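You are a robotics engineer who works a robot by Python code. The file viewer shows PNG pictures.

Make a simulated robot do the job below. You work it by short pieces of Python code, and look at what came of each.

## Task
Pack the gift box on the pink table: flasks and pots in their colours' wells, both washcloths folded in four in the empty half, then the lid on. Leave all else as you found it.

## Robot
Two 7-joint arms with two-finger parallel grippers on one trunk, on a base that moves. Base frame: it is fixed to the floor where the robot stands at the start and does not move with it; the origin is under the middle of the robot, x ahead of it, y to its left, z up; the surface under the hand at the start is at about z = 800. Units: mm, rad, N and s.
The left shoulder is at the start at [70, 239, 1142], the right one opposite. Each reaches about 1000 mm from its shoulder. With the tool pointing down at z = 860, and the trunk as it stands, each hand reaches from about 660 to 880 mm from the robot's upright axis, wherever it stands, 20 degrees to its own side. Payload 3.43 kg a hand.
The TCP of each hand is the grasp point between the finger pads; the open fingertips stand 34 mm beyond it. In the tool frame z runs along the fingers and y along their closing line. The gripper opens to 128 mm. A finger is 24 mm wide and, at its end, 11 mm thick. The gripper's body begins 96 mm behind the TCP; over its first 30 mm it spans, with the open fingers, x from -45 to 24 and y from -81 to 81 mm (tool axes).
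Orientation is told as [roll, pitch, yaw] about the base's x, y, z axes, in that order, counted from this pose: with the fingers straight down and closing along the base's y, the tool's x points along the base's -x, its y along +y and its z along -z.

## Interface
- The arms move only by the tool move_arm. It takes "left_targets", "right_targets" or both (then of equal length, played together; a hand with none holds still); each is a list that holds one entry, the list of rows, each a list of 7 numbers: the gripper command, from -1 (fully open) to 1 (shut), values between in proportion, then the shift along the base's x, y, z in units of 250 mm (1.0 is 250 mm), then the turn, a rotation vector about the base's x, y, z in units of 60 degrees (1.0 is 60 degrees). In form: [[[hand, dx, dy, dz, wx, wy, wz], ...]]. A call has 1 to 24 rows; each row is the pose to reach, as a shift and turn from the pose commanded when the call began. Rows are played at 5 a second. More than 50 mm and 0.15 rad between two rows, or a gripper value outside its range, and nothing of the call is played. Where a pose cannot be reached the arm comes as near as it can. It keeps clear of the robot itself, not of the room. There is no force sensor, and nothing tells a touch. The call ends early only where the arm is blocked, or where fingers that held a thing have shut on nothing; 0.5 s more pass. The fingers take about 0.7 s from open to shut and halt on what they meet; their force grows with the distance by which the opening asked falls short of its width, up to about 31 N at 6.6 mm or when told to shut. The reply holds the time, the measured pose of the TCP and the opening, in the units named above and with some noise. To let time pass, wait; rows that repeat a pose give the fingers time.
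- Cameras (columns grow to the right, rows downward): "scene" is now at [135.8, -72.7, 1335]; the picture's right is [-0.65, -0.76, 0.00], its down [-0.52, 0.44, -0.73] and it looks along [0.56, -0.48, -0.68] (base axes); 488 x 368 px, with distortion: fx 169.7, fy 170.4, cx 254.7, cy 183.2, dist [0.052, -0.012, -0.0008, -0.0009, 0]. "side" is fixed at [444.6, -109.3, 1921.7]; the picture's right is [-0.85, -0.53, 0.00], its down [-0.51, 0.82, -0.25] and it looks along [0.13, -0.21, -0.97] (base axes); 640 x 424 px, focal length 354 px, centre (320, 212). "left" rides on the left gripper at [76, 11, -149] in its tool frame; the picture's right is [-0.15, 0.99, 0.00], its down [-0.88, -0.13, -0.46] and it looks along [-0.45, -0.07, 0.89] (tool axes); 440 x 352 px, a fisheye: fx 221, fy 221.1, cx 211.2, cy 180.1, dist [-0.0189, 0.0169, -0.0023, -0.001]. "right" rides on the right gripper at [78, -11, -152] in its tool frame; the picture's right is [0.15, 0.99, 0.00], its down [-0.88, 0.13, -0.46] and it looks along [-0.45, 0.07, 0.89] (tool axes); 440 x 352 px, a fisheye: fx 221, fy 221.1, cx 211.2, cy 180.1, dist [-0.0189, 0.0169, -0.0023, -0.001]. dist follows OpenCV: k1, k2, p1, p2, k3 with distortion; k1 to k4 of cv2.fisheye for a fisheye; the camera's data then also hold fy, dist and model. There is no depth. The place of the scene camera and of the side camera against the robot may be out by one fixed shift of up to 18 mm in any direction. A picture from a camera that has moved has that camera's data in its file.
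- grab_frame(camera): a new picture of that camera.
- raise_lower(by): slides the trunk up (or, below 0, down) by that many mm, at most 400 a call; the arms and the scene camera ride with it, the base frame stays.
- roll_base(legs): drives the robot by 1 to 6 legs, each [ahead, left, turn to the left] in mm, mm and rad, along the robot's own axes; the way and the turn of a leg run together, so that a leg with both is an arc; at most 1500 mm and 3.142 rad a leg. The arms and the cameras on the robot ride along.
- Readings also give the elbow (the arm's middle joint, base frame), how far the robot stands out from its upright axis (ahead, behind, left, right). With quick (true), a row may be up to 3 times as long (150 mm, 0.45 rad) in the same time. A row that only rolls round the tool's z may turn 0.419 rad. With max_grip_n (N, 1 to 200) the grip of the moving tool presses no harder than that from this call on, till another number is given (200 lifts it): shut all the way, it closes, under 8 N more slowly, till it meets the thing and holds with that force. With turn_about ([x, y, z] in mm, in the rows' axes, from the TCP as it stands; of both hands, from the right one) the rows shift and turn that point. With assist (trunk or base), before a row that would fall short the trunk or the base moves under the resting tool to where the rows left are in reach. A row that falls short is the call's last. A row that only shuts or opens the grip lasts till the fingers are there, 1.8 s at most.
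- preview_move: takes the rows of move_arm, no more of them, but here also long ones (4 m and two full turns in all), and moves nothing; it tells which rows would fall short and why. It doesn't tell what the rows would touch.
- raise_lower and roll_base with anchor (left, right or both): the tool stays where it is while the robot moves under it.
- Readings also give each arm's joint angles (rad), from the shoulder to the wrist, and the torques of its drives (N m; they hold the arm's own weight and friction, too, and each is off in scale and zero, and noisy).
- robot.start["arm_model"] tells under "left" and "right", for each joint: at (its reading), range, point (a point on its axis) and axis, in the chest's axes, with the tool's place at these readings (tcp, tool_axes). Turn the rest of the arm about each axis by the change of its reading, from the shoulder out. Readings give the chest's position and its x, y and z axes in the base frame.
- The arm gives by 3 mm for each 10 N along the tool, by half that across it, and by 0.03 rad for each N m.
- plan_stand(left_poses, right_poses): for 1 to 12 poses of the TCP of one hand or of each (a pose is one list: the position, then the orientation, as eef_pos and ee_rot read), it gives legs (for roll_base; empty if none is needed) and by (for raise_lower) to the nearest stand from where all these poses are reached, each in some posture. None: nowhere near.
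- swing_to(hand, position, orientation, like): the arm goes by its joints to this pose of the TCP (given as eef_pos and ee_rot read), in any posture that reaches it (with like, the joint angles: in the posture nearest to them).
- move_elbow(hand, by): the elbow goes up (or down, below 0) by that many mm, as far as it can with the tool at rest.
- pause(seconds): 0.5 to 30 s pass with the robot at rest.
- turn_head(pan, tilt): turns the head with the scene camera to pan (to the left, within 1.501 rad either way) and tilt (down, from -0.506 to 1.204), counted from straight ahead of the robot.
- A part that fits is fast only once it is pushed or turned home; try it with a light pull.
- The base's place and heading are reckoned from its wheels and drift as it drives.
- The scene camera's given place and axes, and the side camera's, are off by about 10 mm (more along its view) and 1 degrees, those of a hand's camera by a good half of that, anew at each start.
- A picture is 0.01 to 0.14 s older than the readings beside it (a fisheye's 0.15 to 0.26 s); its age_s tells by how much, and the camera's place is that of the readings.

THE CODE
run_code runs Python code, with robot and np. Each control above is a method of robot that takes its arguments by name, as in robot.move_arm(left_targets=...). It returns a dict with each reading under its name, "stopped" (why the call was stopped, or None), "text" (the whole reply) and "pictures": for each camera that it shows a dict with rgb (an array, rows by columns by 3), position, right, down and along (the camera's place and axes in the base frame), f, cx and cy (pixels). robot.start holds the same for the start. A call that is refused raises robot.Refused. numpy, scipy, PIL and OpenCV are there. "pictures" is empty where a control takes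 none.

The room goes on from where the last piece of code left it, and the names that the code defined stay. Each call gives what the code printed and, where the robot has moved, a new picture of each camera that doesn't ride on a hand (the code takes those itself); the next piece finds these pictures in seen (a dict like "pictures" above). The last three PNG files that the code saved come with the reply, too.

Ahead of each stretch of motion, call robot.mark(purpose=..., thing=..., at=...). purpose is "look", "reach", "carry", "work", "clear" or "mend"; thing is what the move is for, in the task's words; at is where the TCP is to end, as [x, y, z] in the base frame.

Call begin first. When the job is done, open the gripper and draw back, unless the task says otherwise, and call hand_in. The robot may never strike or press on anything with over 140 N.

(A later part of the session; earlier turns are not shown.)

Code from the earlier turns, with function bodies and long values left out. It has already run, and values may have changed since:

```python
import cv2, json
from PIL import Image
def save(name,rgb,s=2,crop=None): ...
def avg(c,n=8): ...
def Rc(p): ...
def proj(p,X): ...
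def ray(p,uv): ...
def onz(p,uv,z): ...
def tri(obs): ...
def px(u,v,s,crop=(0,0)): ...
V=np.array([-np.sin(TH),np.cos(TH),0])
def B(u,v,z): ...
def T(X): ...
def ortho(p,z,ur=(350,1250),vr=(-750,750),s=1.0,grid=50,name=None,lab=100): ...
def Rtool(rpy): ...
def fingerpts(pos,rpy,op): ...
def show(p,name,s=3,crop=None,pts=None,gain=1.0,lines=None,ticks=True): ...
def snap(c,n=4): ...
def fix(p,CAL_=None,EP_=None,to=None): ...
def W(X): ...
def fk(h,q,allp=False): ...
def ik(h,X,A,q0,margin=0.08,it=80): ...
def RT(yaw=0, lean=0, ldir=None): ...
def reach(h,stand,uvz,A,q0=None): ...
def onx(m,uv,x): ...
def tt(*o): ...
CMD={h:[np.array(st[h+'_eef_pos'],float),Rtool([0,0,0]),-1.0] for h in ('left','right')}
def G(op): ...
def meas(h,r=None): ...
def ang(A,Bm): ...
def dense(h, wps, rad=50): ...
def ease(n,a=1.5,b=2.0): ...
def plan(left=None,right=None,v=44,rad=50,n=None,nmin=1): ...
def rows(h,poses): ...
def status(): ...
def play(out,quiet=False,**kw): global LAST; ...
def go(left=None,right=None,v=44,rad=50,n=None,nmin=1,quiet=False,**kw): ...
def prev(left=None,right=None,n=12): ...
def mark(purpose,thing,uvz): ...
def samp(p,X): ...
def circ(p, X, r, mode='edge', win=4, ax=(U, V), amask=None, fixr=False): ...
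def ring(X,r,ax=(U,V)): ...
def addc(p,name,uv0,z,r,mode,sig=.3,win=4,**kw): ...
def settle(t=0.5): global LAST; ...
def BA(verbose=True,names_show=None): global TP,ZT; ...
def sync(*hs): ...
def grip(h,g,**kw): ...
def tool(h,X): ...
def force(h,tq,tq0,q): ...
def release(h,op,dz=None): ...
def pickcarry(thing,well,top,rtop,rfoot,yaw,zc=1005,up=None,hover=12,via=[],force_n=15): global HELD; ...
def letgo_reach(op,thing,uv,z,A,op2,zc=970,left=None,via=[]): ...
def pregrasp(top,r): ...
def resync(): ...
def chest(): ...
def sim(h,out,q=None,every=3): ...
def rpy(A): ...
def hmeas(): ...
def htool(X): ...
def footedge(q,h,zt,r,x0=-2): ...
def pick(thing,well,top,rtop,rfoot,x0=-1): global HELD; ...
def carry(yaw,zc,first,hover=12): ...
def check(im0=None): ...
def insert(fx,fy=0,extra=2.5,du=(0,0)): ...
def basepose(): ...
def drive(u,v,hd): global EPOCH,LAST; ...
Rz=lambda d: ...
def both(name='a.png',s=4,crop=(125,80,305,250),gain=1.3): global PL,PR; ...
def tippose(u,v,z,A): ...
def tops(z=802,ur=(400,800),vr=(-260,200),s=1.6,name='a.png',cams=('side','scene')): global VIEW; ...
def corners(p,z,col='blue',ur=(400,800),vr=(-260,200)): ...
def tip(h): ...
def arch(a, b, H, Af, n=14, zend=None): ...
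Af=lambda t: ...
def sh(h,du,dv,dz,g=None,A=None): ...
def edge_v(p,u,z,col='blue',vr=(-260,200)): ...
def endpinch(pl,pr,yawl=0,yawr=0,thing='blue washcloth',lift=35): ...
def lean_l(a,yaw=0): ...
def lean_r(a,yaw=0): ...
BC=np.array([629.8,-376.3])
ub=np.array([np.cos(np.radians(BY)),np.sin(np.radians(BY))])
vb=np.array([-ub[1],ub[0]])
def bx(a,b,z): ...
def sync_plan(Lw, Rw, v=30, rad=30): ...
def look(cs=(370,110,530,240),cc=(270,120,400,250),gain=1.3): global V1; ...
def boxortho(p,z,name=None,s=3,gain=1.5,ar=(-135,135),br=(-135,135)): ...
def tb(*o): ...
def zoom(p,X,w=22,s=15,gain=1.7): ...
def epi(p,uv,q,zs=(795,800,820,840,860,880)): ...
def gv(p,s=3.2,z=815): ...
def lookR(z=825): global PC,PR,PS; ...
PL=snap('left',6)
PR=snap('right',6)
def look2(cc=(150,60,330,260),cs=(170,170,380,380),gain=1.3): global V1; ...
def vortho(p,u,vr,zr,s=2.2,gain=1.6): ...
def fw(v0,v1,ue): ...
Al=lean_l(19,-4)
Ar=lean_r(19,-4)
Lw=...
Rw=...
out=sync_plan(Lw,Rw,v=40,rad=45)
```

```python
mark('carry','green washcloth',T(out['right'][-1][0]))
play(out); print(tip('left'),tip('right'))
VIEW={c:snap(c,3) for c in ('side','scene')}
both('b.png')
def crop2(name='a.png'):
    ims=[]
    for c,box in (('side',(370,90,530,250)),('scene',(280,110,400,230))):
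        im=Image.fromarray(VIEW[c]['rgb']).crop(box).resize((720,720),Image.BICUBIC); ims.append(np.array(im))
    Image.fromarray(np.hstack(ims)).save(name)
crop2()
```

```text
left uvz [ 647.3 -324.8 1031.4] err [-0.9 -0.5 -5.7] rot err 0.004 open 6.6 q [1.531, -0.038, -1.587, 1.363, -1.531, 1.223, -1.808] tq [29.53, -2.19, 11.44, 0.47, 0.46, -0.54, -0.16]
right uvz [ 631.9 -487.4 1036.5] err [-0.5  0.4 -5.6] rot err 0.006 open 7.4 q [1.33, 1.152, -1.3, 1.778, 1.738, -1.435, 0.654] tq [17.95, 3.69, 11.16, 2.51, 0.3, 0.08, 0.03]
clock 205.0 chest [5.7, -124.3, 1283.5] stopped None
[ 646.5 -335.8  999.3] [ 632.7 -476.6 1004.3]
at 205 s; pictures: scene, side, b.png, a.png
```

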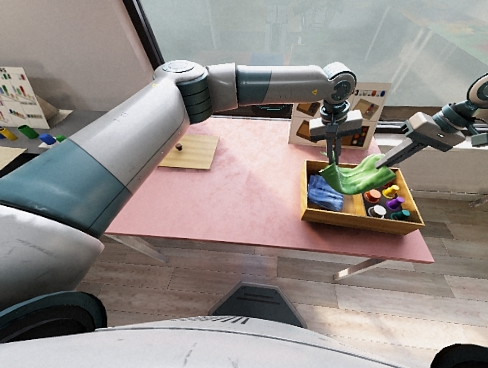

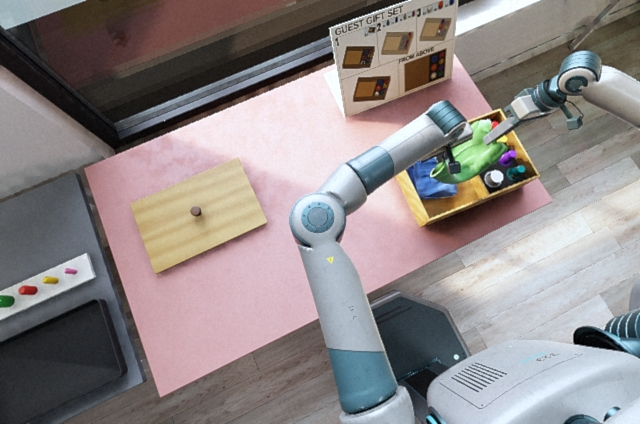

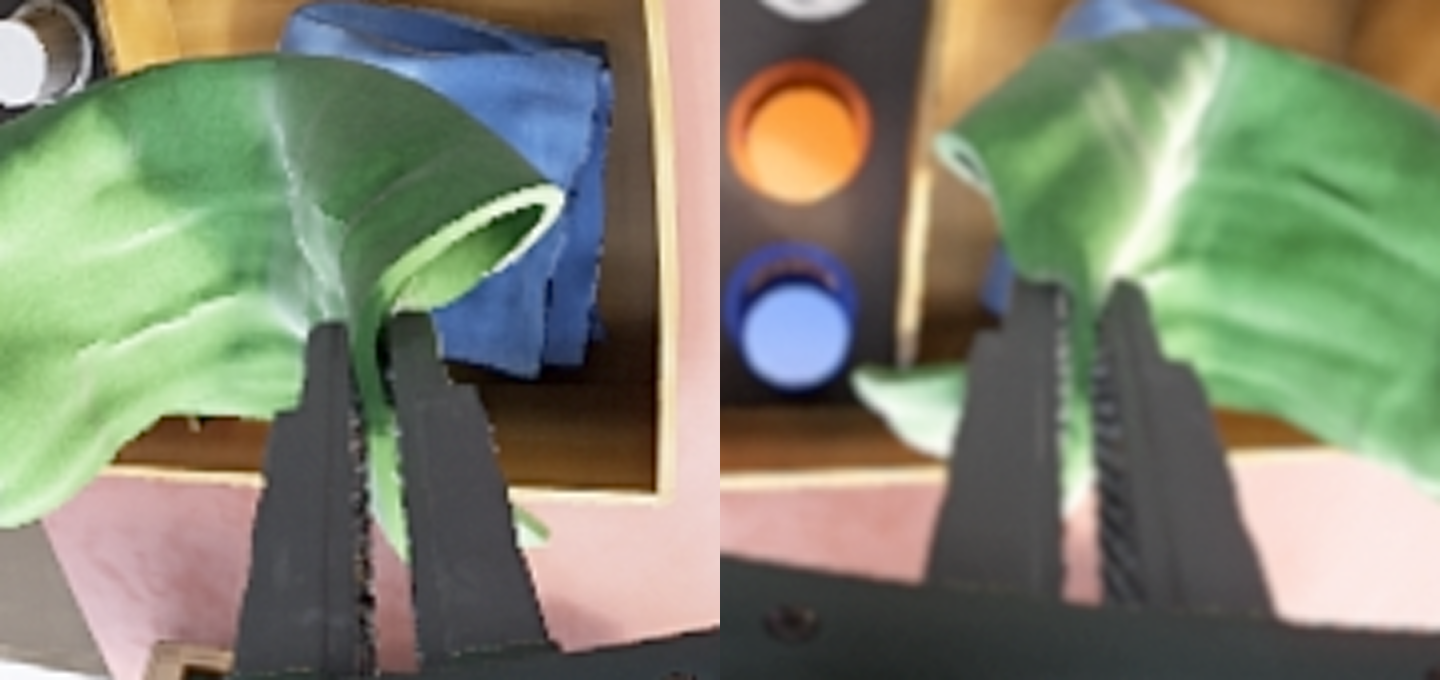

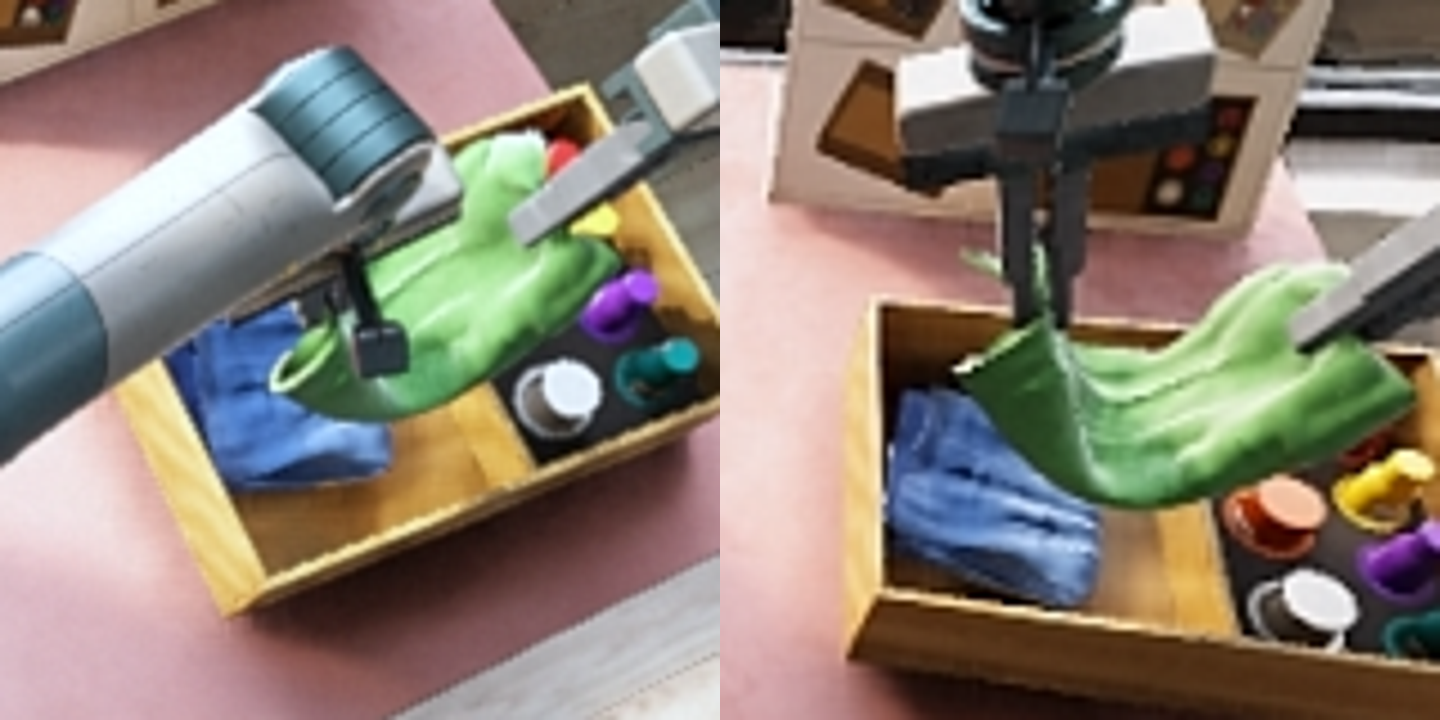

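```python
sync()
def sd(x,y): return (VIEW['side'],(370+x/4.5-.5,90+y/4.5-.5))
def sc(x,y): return (VIEW['scene'],(280+(x-720)/6-.5,110+y/6-.5))
```

```text
at 205 s; pictures: none, as the robot has not moved
```

```python
def hl(x,y): return (PL,px(x,y,4,(125,80)))
def hr(x,y): return (PR,px(x-720,y,4,(125,80)))
print('near-left',tb(hl(562,197),sd(272,385),sc(957,372)))
print('near-right',tb(hr(937,140),sd(622,262),sc(1413,392)))
print('far-left',tb(hl(548,538),sc(963,257)))
print('blue near-left top',tb(hl(590,68),sd(228,470),sc(893,545)))
print('blue far-left top',tb(hl(537,377),sc(935,395)))
print('blue near-right',tb(hl(295,12),sd(385,465),sc(1075,600)))
PLf=snap('left',3);PRf=snap('right',3)
Image.fromarray(np.hstack([show(PLf,None,2,gain=1.3),show(PRf,None,2,gain=1.3)])).save('a.png')
```

```text
near-left (array([-18.6,  85.7, 980.4]), [[-1.1, 0.1], [-0.2, 0.3], [-0.1, -0.2]])
near-right (array([ -31.5, -136.5, 1012.4]), [[1.6, -0.3], [-0.4, -0.7], [0.6, 0.6]])
far-left (array([ 75.9,  77.8, 983.3]), [[-0.7, -0.5], [-0.2, -0.1]])
blue near-left top (array([-31.2,  77.7, 810.4]), [[-3.1, -0.6], [-2.2, 2.2], [1.0, -1.2]])
blue far-left top (array([117.3,  43.9, 797. ]), [[-1.2, -0.5], [-0.5, -0.2]])
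blue near-right (array([-67.5, -36.7, 818. ]), [[1.2, -0.2], [0.1, -0.2], [0.5, 0.0]])
at 205 s; pictures: a.png
```

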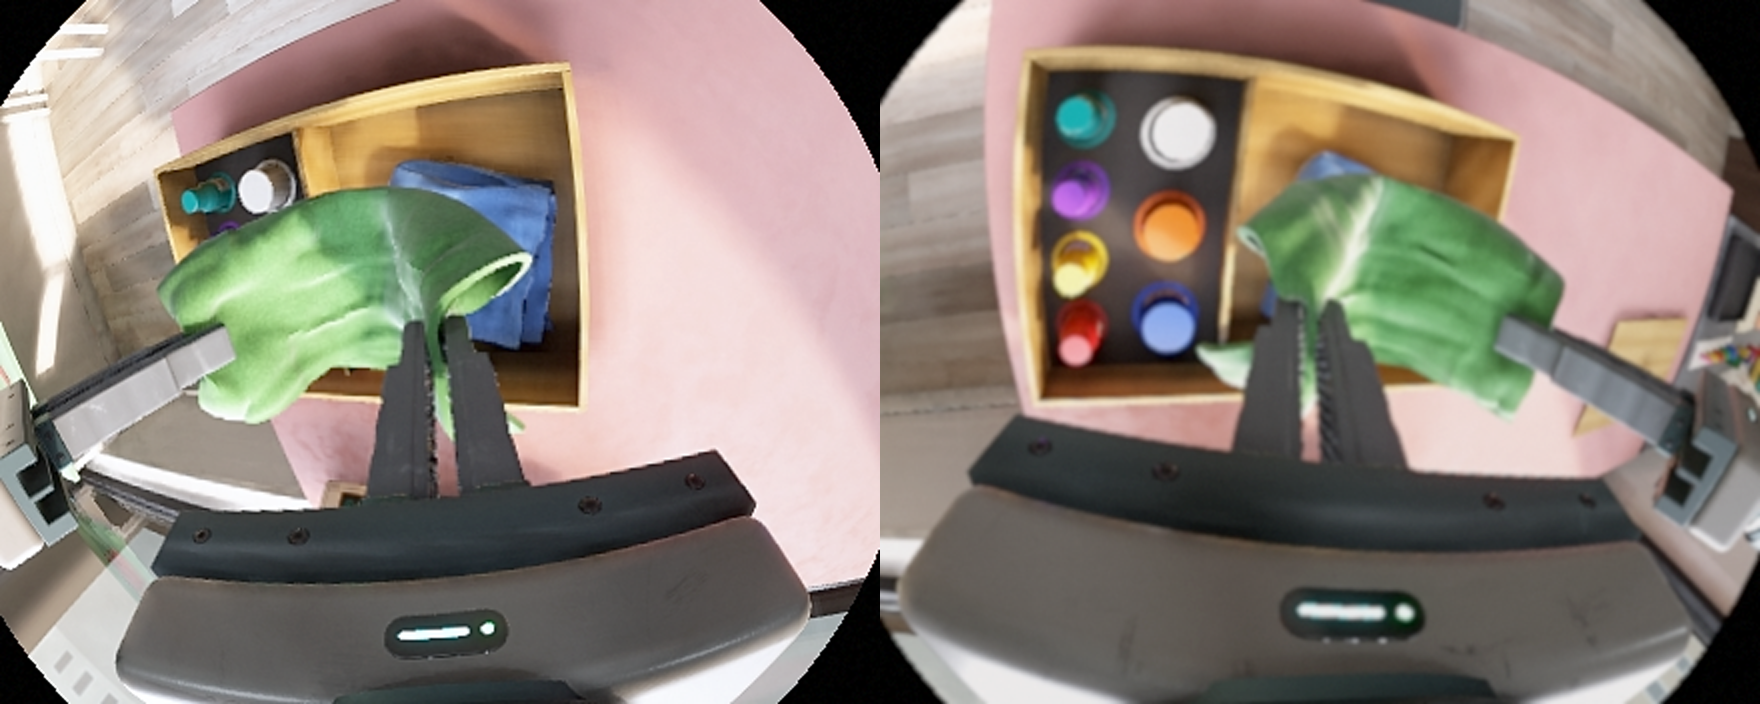

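```python
Lw=[tippose(*bx(14,41,900),lean_l(17,-4)),tippose(*bx(18,48,837),lean_l(14,-4))]
Rw=[tippose(*bx(9,-88,965),lean_r(19,-4)),tippose(*bx(10,-77,936),lean_r(17,-4))]
out=sync_plan(Lw,Rw,v=28,rad=30); print(len(out['left']))
# clearance between the two gripper bodies
def body(p,A):
    g=np.array([[x,y,z] for x in (-45,24) for y in np.linspace(-81,81,19) for z in (-96,-111,-126)]+[[x,y,z] for x in (-12,12) for y in (-25,25) for z in np.linspace(-96,0,9)])
    return p+g@A.T
from scipy.spatial.distance import cdist
print([round(cdist(body(*l[:2]),body(*r[:2])).min()) for l,r in zip(out['left'],out['right'])])
sim('left',out,every=5); sim('right',out,every=5)
```

```text
8
[72, 72, 72, 73, 75, 73, 66, 64]
0 [ 647.3 -324.9 1022.9] [1.52, -0.05, -1.6, 1.34, -1.54, 1.22, -1.82] 0.2 0.0 elbow [ 566.    77.8 1259.7]
5 [ 649.7 -323.4  895.4] [1.36, -0.11, -1.72, 1.2, -1.64, 1.13, -1.88] 0.0 0.0 elbow [ 552.2   53.6 1191.2]
7 [ 651.5 -321.4  870. ] [1.33, -0.13, -1.74, 1.15, -1.66, 1.12, -1.9] 0.1 0.0 elbow [ 547.5   46.2 1178.1]
0 [ 632.  -486.4 1033.1] [1.32, 1.15, -1.3, 1.76, 1.74, -1.43, 0.64] 0.1 0.0 elbow [ 327.9 -720.9 1240.7]
5 [ 633.3 -468.6  980.1] [1.25, 1.11, -1.34, 1.77, 1.66, -1.34, 0.67] 0.1 0.0 elbow [ 337.7 -713.  1221.2]
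7 [ 634.  -463.7  968.5] [1.24, 1.09, -1.36, 1.77, 1.64, -1.33, 0.68] 0.0 0.0 elbow [ 342.1 -709.7 1216.7]
at 205 s; pictures: none, as the robot has not moved
```

```python
mark('carry','green washcloth',T(out['left'][-1][0]))
play(out); print(tip('left'),tip('right'))
VIEW={c:snap(c,3) for c in ('side','scene')}
both('b.png'); crop2()
```

```text
left uvz [ 651.8 -321.2  871.6] err [0.3 0.2 1.6] rot err 0.007 open 7.0 q [1.335, -0.112, -1.737, 1.183, -1.667, 1.114, -1.89] tq [25.97, -5.37, 7.89, 1.8, 0.41, -0.01, -0.37]
right uvz [ 633.  -463.5  968.2] err [-1.   0.2 -0.3] rot err 0.004 open 7.4 q [1.229, 1.1, -1.339, 1.789, 1.628, -1.33, 0.695] tq [17.62, 5.07, 10.87, 2.84, 0.24, 0.07, -0.07]
clock 207.1 chest [5.3, -124.0, 1283.6] stopped None
[ 651.3 -329.6  838.7] [ 633.8 -453.4  935.7]
at 207 s; pictures: scene, side, b.png, a.png
```

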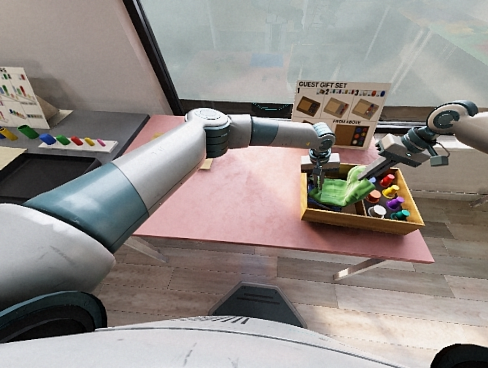

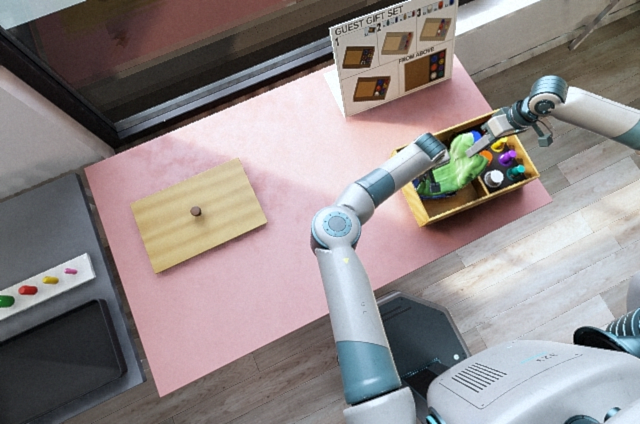

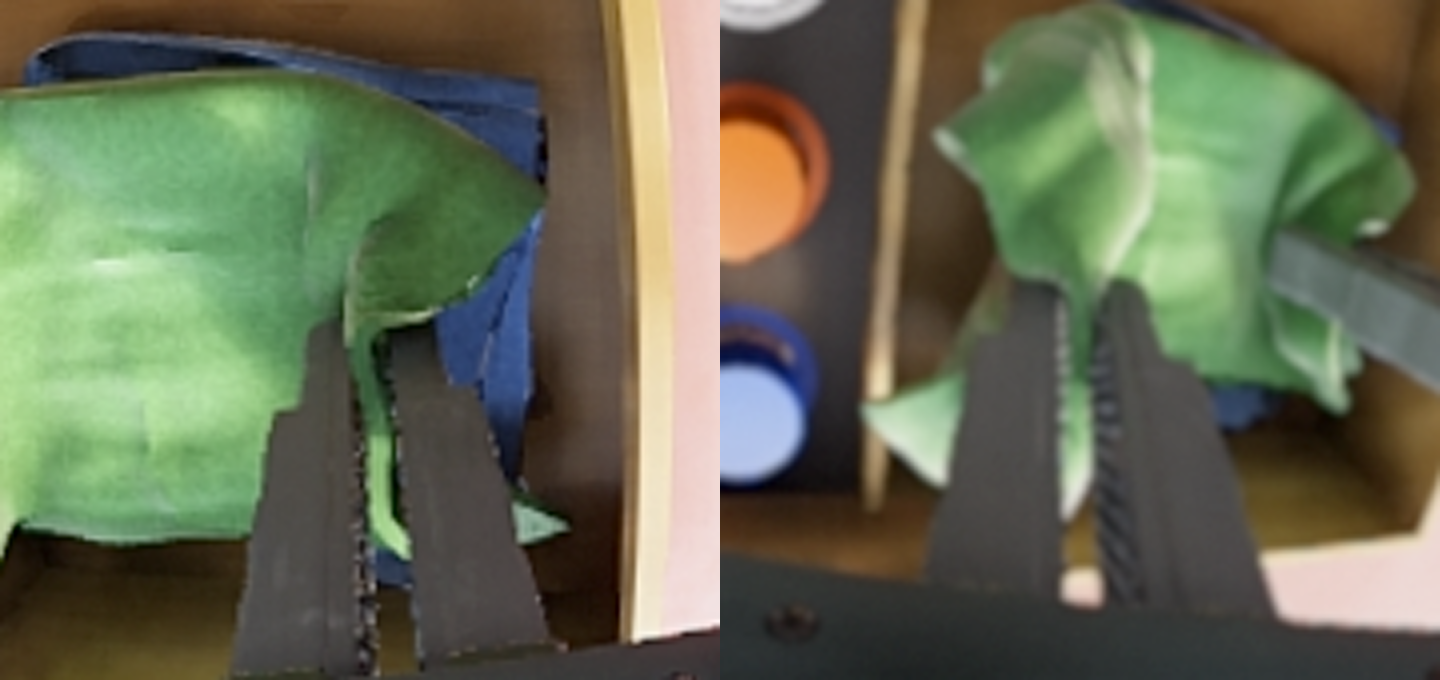

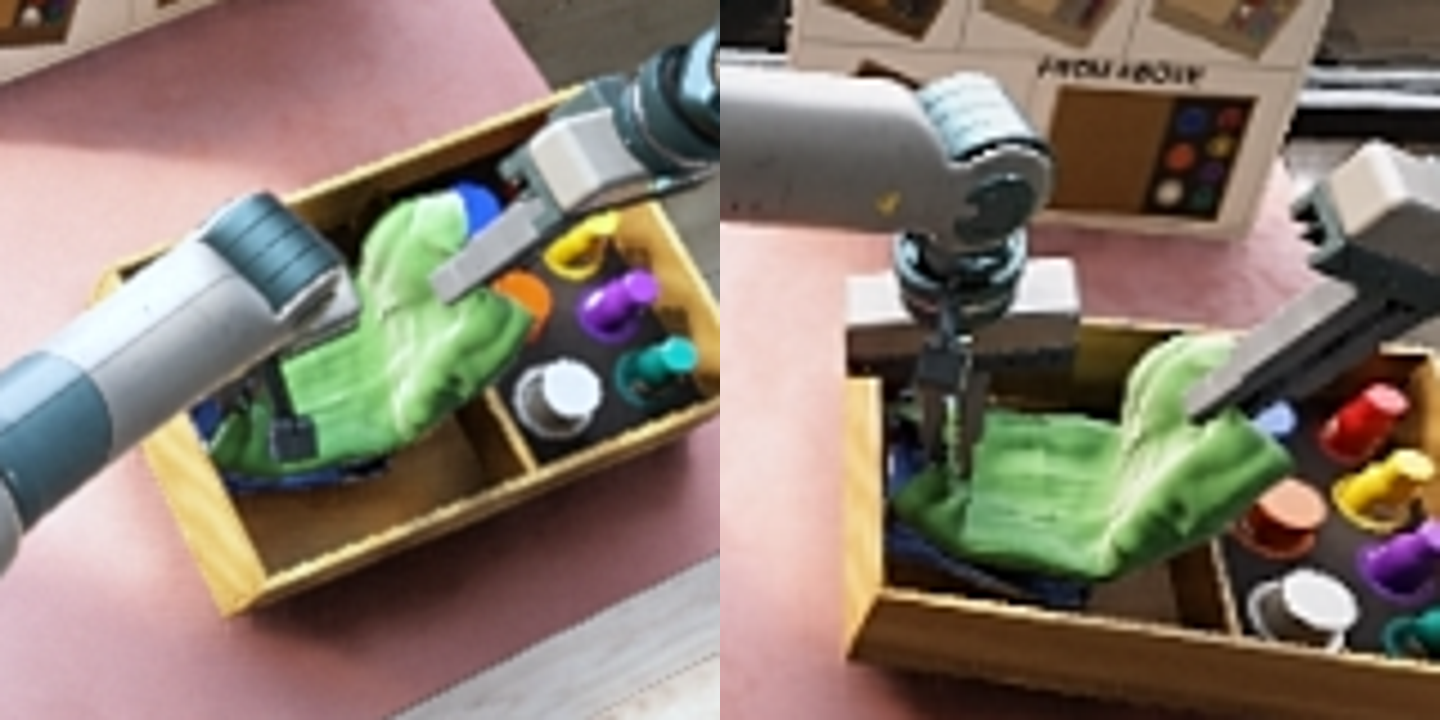

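```python
Lw=[tippose(*bx(17,55,841),lean_l(6,-4))+(G(26),),tippose(*bx(16,60,845),lean_l(2,-4))+(G(42),),tippose(*bx(16,61,880),lean_l(2,-4))+(G(42),),tippose(*bx(16,66,935),lean_l(6,-4))+(G(42),)]
out={'left':[(B(*w[0]),w[1],w[2]) for w in Lw[:1]]}
out['left']+=[(B(*Lw[1][0]),Lw[1][1],Lw[1][2])]*1
for z,l,b in ((856,2,60),(878,2,61),(905,3,63),(925,5,68),(935,6,72)):
    w=tippose(*bx(16,b,z),lean_l(l,-4)); out['left'].append((B(*w[0]),w[1],G(42)))
print([round(cdist(body(*l[:2]),body(*CMD['right'][:2])).min()) for l in out['left']])
print([round(ang(a[1],b[1]),3) for a,b in zip([CMD['left']]+out['left'][:-1],out['left'])])
```

```text
[51, 47, 49, 49, 32, 39, 44]
[np.float64(0.14), np.float64(0.07), np.float64(0.0), np.float64(0.0), np.float64(0.017), np.float64(0.035), np.float64(0.017)]
at 207 s; pictures: none, as the robot has not moved
```

```python
out['left']=out['left'][:2]
for z,l,b in ((856,2,60),(878,4,62),(905,8,67),(925,11,76),(938,12,84)):
    w=tippose(*bx(16,b,z),lean_l(l,-4)); out['left'].append((B(*w[0]),w[1],G(42)))
print([round(cdist(body(*l[:2]),body(*CMD['right'][:2])).min()) for l in out['left']])
mark('clear','green washcloth',T(out['left'][-1][0]))
play(out); print(tip('left'),tip('right'))
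VIEW={c:snap(c,3) for c in ('side','scene')}
both('b.png'); crop2()
```

```text
[51, 47, 49, 51, 48, 61, 70]
left uvz [ 651.3 -286.4  971.7] err [-0.5  0.1  0.4] rot err 0.005 open 41.7 q [1.489, -0.021, -1.67, 1.37, -1.592, 1.251, -1.808] tq [29.69, -4.38, 11.41, 0.1, 0.35, -0.2, -0.38]
right uvz [ 633.3 -463.7  968. ] err [-0.7 -0.  -0.5] rot err 0.004 open 7.4 q [1.227, 1.101, -1.339, 1.791, 1.628, -1.33, 0.693] tq [17.84, 5.46, 10.96, 2.86, 0.2, 0.02, 0.04]
clock 209.3 chest [5.6, -124.4, 1283.5] stopped None
[ 650.9 -293.4  938.4] [ 634.1 -453.7  935.5]
at 209 s; pictures: scene, side, b.png, a.png
```

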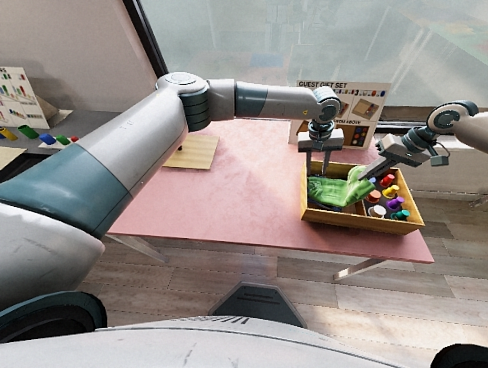

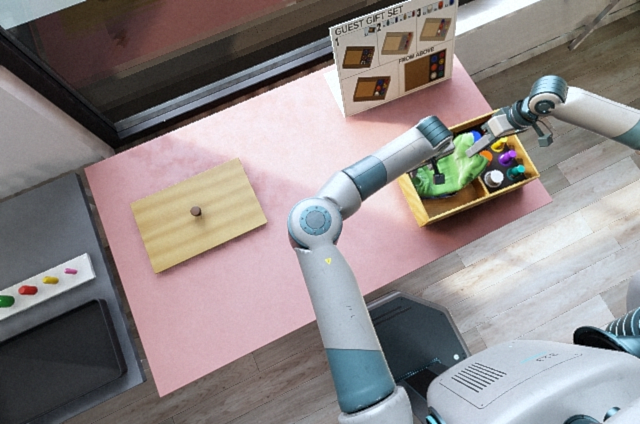

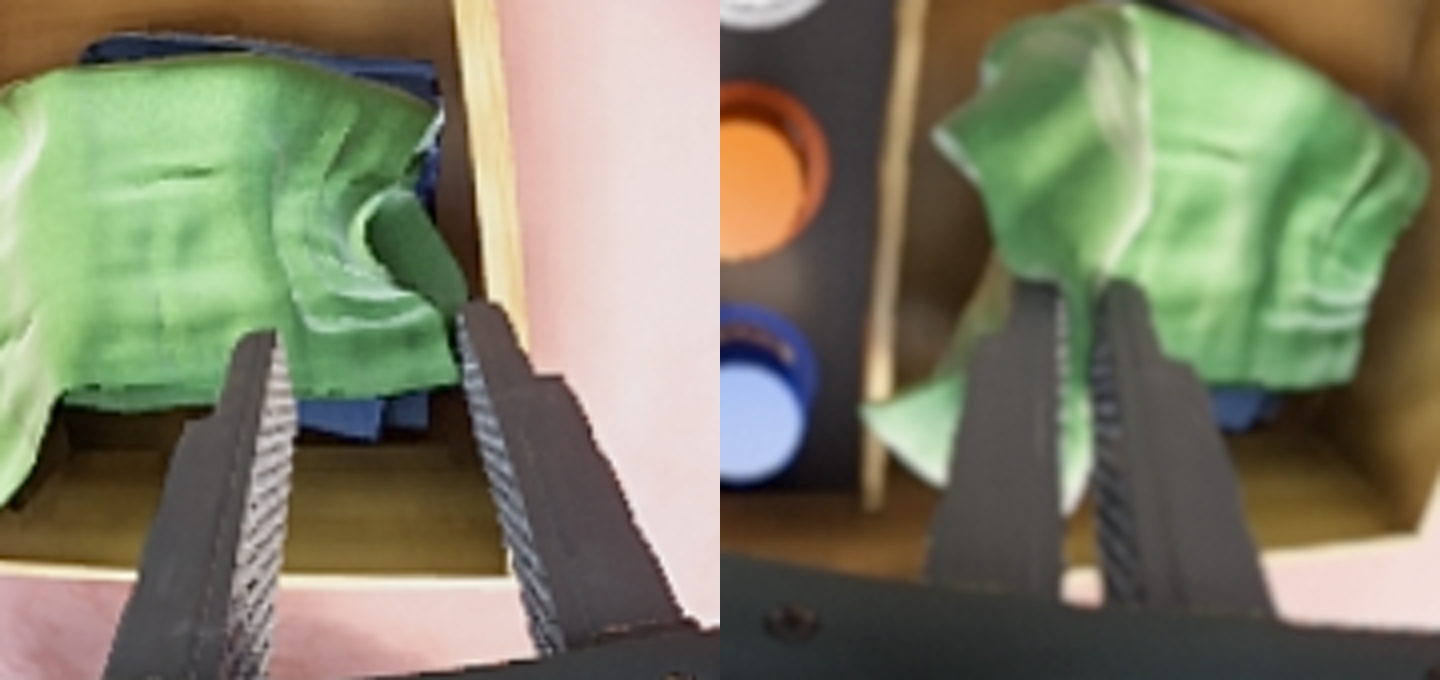

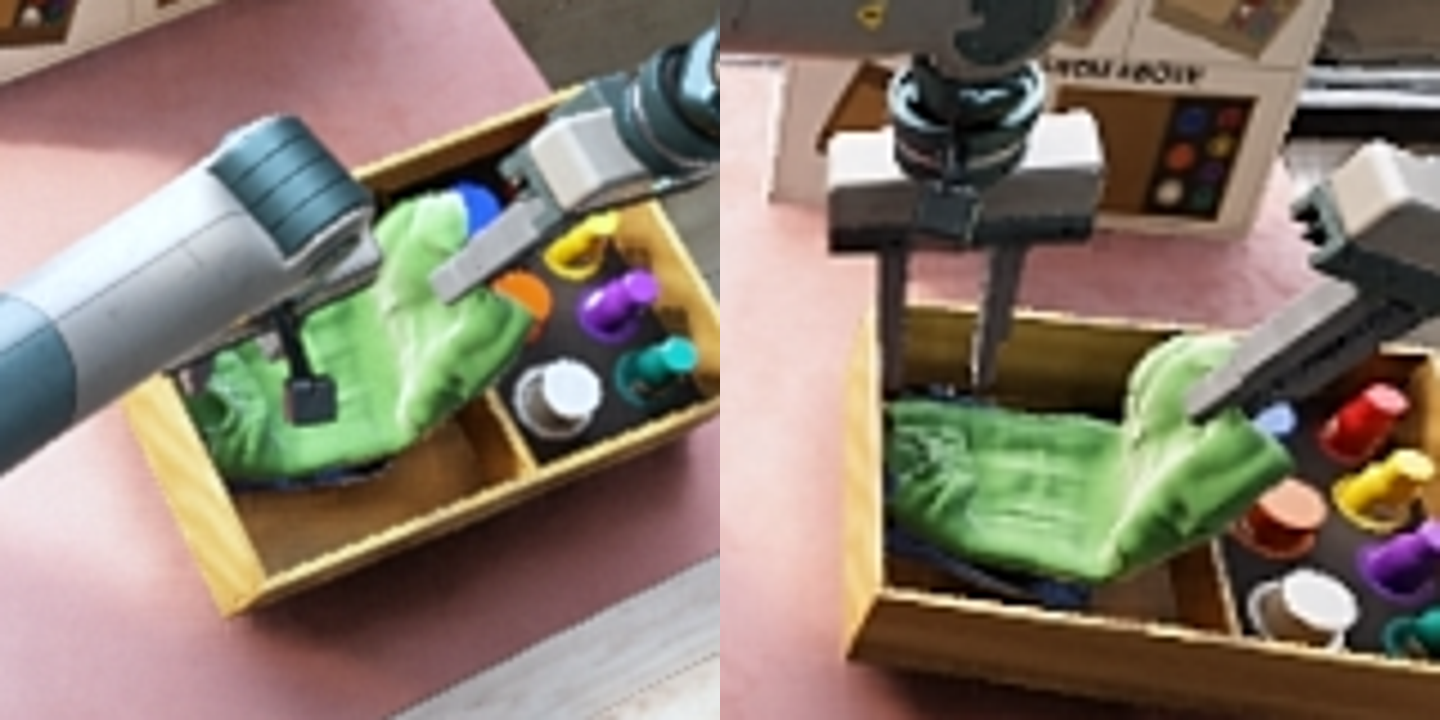

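```python
status()
print('near-left',tb(hl(442,112),hr(1428,178)))
print('far-left',tb(hl(457,388),hr(1352,385)))
print('pucker',tb(hl(362,228),hr(1325,255)))
Image.fromarray(np.hstack([boxortho(PL,832,s=2.6,gain=1.3),boxortho(PR,832,s=2.6,gain=1.3)])).save('a.png')
print('near-right',tb(hr(935,133),sd(533,318),sc(1293,465)))
print('far-right',tb(hr(865,407),sd(465,205)))
```

```text
left uvz [ 651.3 -286.4  971.7] err [-0.5  0.1  0.4] rot err 0.005 open 41.7 q [1.489, -0.021, -1.67, 1.37, -1.592, 1.251, -1.808] tq [29.69, -4.38, 11.41, 0.1, 0.35, -0.2, -0.38]
right uvz [ 633.3 -463.7  968. ] err [-0.7 -0.  -0.5] rot err 0.004 open 7.4 q [1.227, 1.101, -1.339, 1.791, 1.628, -1.33, 0.693] tq [17.84, 5.46, 10.96, 2.86, 0.2, 0.02, 0.04]
clock 209.3 chest [5.6, -124.4, 1283.5] stopped None
near-left (array([-24. ,  95.7, 846.8]), [[0.3, 2.6], [0.3, -2.1]])
far-left (array([ 73. ,  89. , 843.1]), [[0.0, 0.1], [-0.0, -0.1]])
pucker (array([ 15.4,  61.3, 836.8]), [[0.2, 2.3], [0.2, -2.0]])
near-right (array([ -31.4, -113.9,  941.4]), [[0.8, 0.7], [0.3, -0.3], [-0.2, 0.3]])
far-right (array([  55.7, -123.2,  911.5]), [[-2.5, 9.1], [-0.0, 3.3]])
at 209 s; pictures: a.png
```

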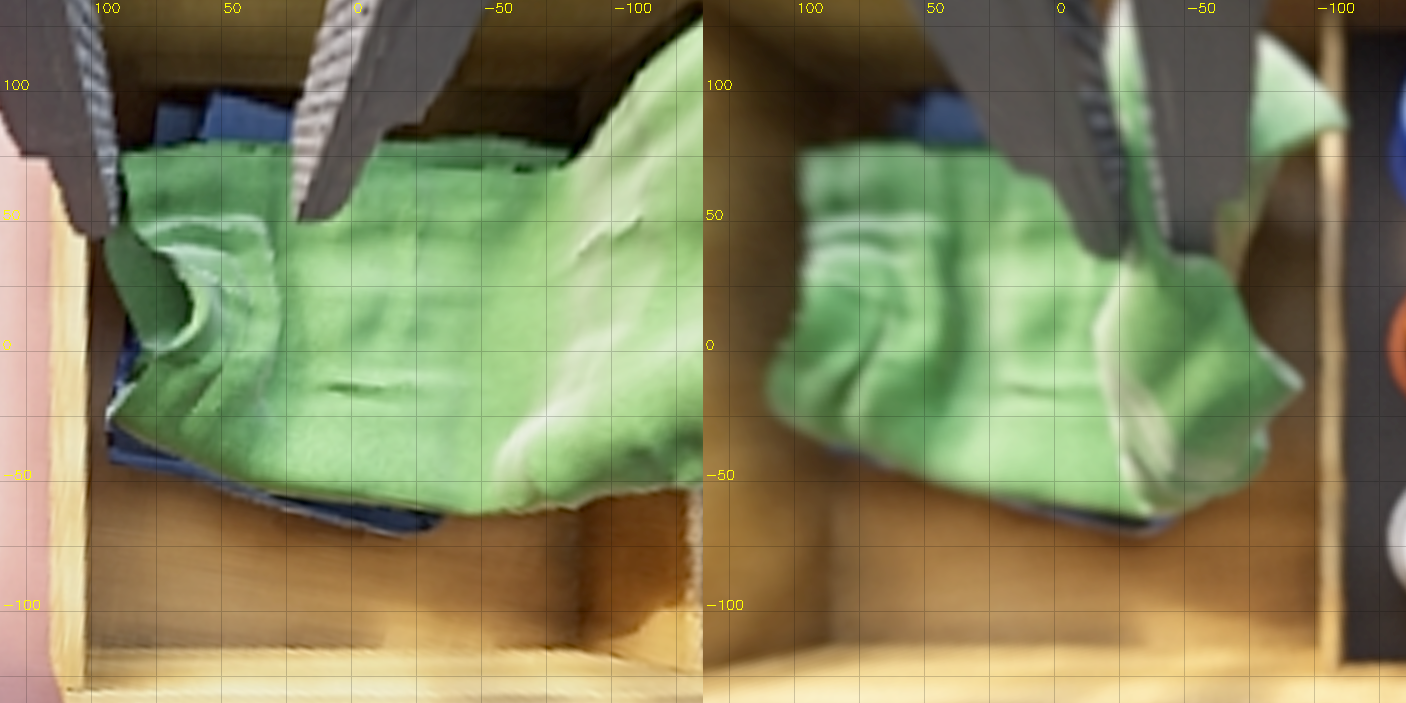

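```python
PL=snap('left',8); PR=snap('right',8)
a=show(PL,None,9,(175,85,255,195),gain=1.3); b=show(PR,None,9,(230,85,310,195),gain=1.3)
Image.fromarray(np.hstack([a,b])).save('a.png')
S=snap('scene',8); D=snap('side',8)
Image.fromarray(np.hstack([show(S,None,14,(300,165,350,215),gain=1.3),show(D,None,14,(400,155,450,205),gain=1.3)])).save('b.png')
```

```text
at 209 s; pictures: a.png, b.png
```

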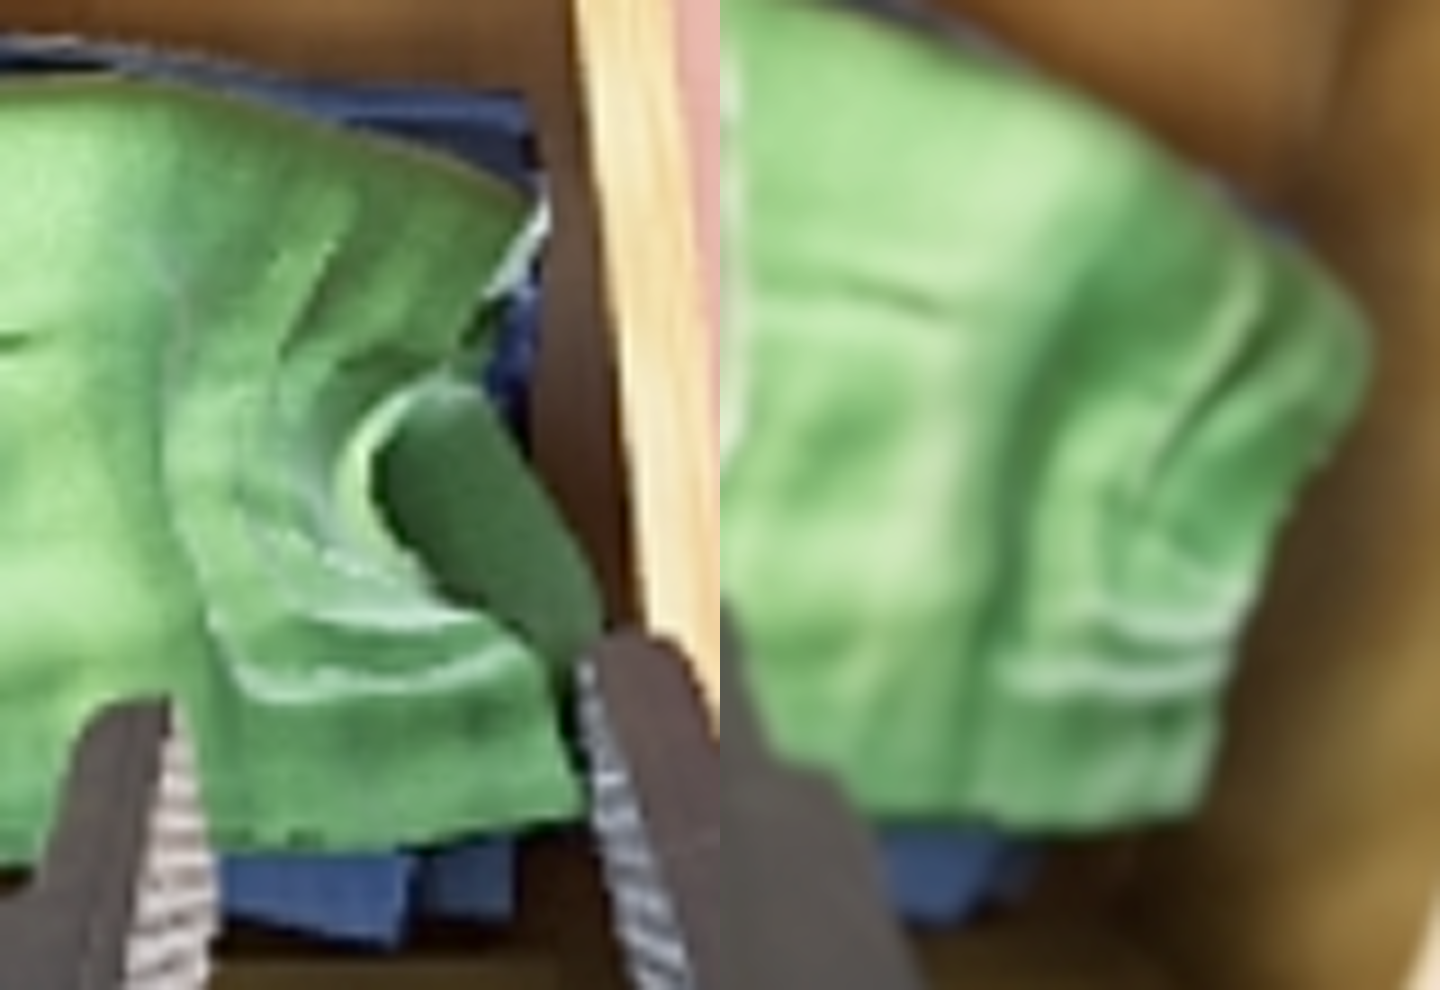

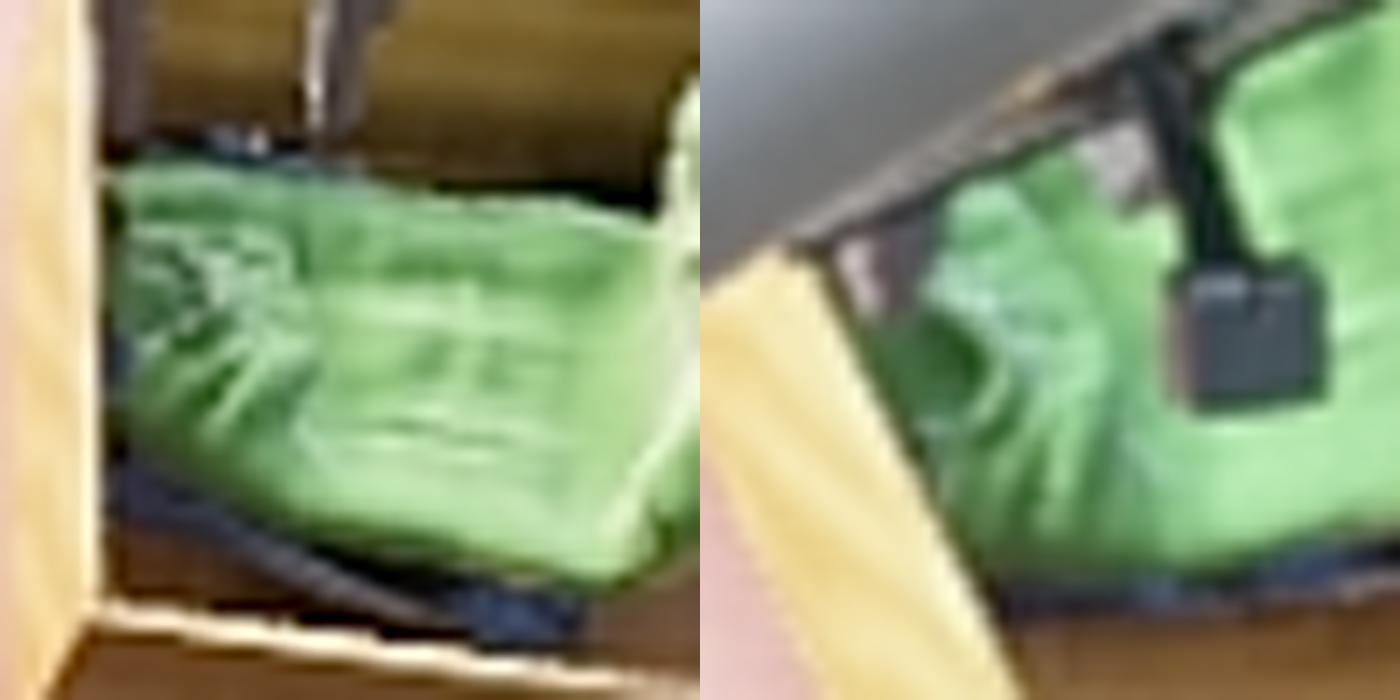

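```python
def body2(h,p,A,op=40):
    cy=11 if h=='left' else -11
    g=[[x,y,z] for x in (-45,-10,24) for y in np.linspace(-81,81,13) for z in (-96,-111,-126,-150)]
    g+=[[x,s*(op/2+t),z] for x in (-12,12) for s in (-1,1) for t in (0,11) for z in np.linspace(-40,34,8)]
    g+=[[x,s*(op/2+t),z] for x in (-12,12) for s in (-1,1) for t in (0,22) for z in np.linspace(-96,-10,9)]
    g+=[[76+x,cy+y,-149+z] for x in (-22,22) for y in (-20,20) for z in (-35,0,8)]
    g+=[[45*np.cos(t),45*np.sin(t),z] for t in np.linspace(0,6.28,12) for z in (-160,-200,-240,-280)]
    return p+np.array(g)@A.T
def inbox(X):
    t=np.array([T(x) for x in X]); d=t[:,:2]-BC; return np.c_[d@ub,d@vb,t[:,2]]
Ap=RT(71,3,-94)
out=plan(left=[tippose(*bx(-15,80,925),RT(50,10,-94))+(G(40),),tippose(*bx(-27,75,905),RT(71,5,-94)),tippose(*bx(-27,75,870),Ap)],rad=20)
print(len(out['left']))
for l in out['left']:
    Bp=body2('left',*l[:2]); q=inbox(Bp); m=q[:,2]<900
    print(round(cdist(Bp,body2('right',*CMD['right'][:2],8)).min()), None if not m.any() else round(q[m,1].max()),end=' | ')
print(); sim('left',out,every=5)
```

```text
13
68 None | 66 None | 65 None | 64 None | 64 None | 67 None | 71 None | 77 None | 76 None | 61 None | 47 None | 43 95 | 42 96 | 
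0 [ 650.4 -286.6  970.7] [1.48, -0.03, -1.67, 1.35, -1.59, 1.25, -1.78] 0.1 0.0 elbow [ 565.8   86.1 1242.3]
5 [ 629.7 -288.7  962.3] [1.48, -0.04, -1.69, 1.4, -1.62, 1.26, -1.09] 0.1 0.0 elbow [ 565.1   82.9 1239.5]
10 [ 609.1 -296.1  939.6] [1.46, -0.1, -1.73, 1.38, -1.64, 1.31, -0.42] 0.0 0.0 elbow [ 559.7   55.5 1231.9]
12 [ 607.9 -297.9  904. ] [1.42, -0.14, -1.77, 1.32, -1.67, 1.31, -0.4] 0.1 0.0 elbow [ 553.6   39.9 1213.3]
at 209 s; pictures: none, as the robot has not moved
```

```python
mark('mend','green washcloth',T(out['left'][-1][0]))
play(out); print(tip('left'))
VIEW={c:snap(c,3) for c in ('side','scene')}
both('b.png'); crop2()
```

```text
left uvz [ 607.4 -297.2  903.9] err [-0.5  0.7 -0.1] rot err 0.004 open 39.0 q [1.419, -0.129, -1.765, 1.342, -1.677, 1.311, -0.391] tq [27.32, -4.49, 10.62, 1.15, 0.14, -0.25, -0.21]
right uvz [ 633.4 -463.2  968.2] err [-0.7  0.5 -0.3] rot err 0.004 open 7.4 q [1.229, 1.1, -1.339, 1.791, 1.628, -1.33, 0.695] tq [17.93, 5.25, 11.25, 2.9, 0.26, 0.08, -0.01]
clock 212.3 chest [5.5, -124.3, 1283.5] stopped None
[ 607.3 -299.1  870. ]
at 212 s; pictures: scene, side, b.png, a.png
```

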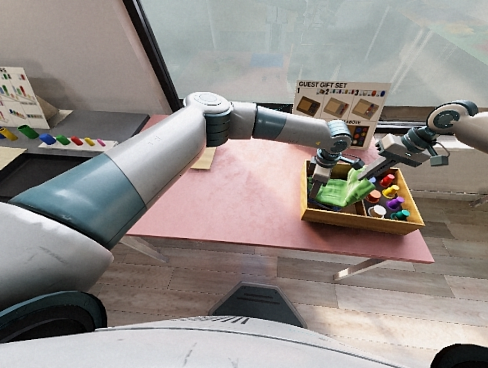

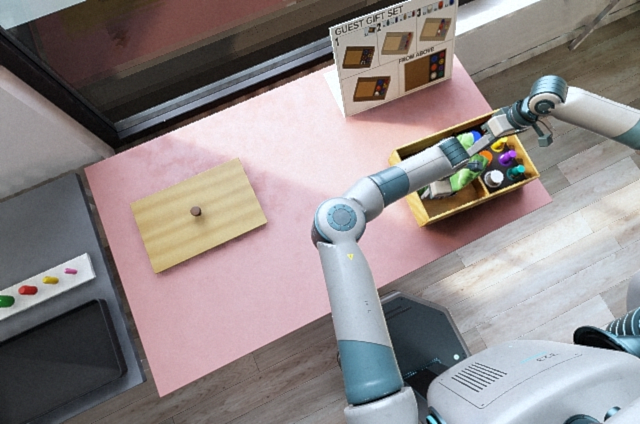

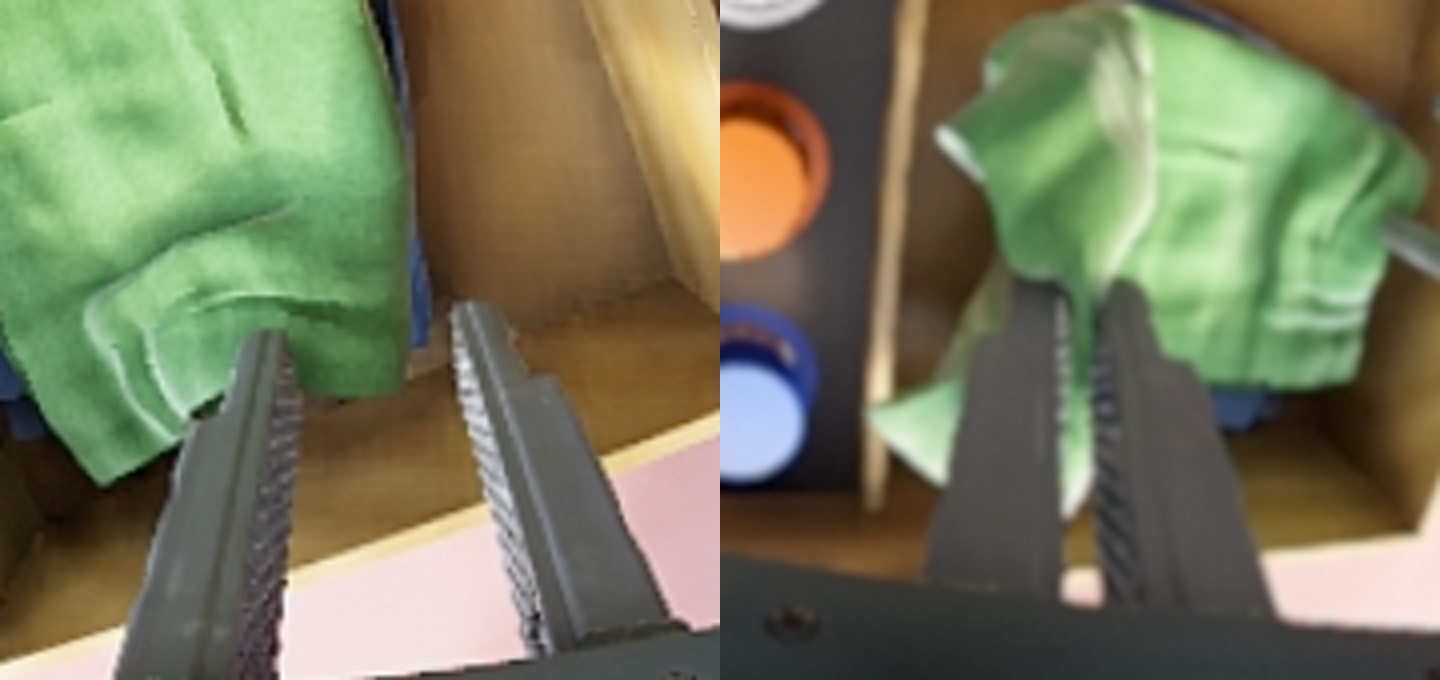

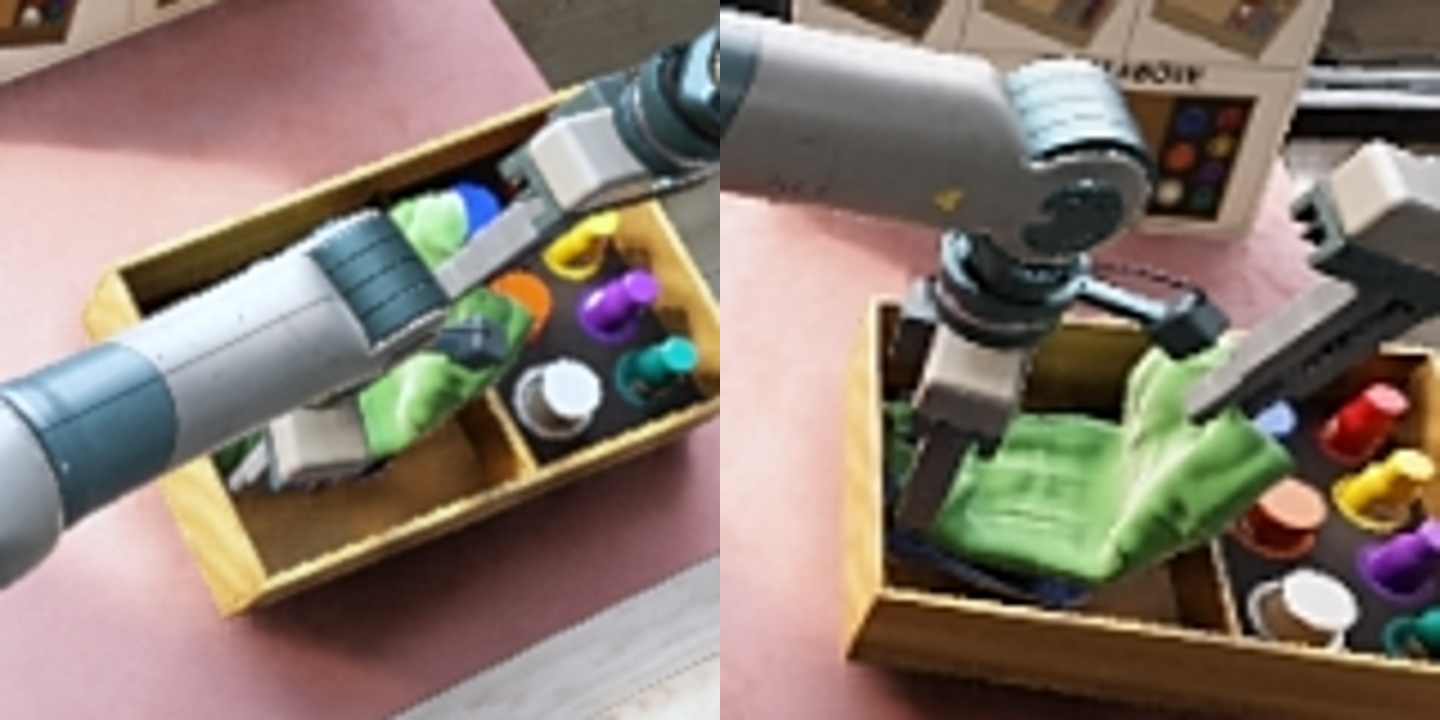

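```python
print('corner',tb(hl(402,392),hr(1428,178),(snap('right',1),px(1428-720,178,4,(125,80)))))
print('far corner',tb(hl(103,487),hr(1352,385)))
print('hood foot',tb(hl(88,315),hr(1272,325)))
im=boxortho(PL,848,s=5,gain=1.2,ar=(-80,90),br=(0,115))
def draw_f(im,a,b,yaw,op,ar,br,s):
    y=np.array([-np.sin(np.radians(yaw)),np.cos(np.radians(yaw))]); x=np.array([y[1],-y[0]])
    for sg in (-1,1):
        c=[np.array([a,b])+y*sg*t+x*w for t,w in ((op/2,-12),(op/2,12),(op/2+11,12),(op/2+11,-12))]
        cv2.polylines(im,[np.array([[(br[1]-p[1])*s,(ar[1]-p[0])*s] for p in c]).astype(np.int32)],True,(255,0,0),1)
draw_f(im,-27,75,75,40,(-80,90),(0,115),5)
Image.fromarray(im).save('a.png')
```

```text
corner (array([-23. ,  95. , 848.7]), [[-3.6, 1.4], [0.3, -1.3], [0.3, -1.3]])
far corner (array([ 73.4,  93.2, 837.8]), [[-1.4, 1.1], [-0.1, -1.3]])
hood foot (array([ 46.5,  42. , 841.3]), [[-0.9, 0.6], [-0.0, -0.8]])
at 212 s; pictures: a.png
```

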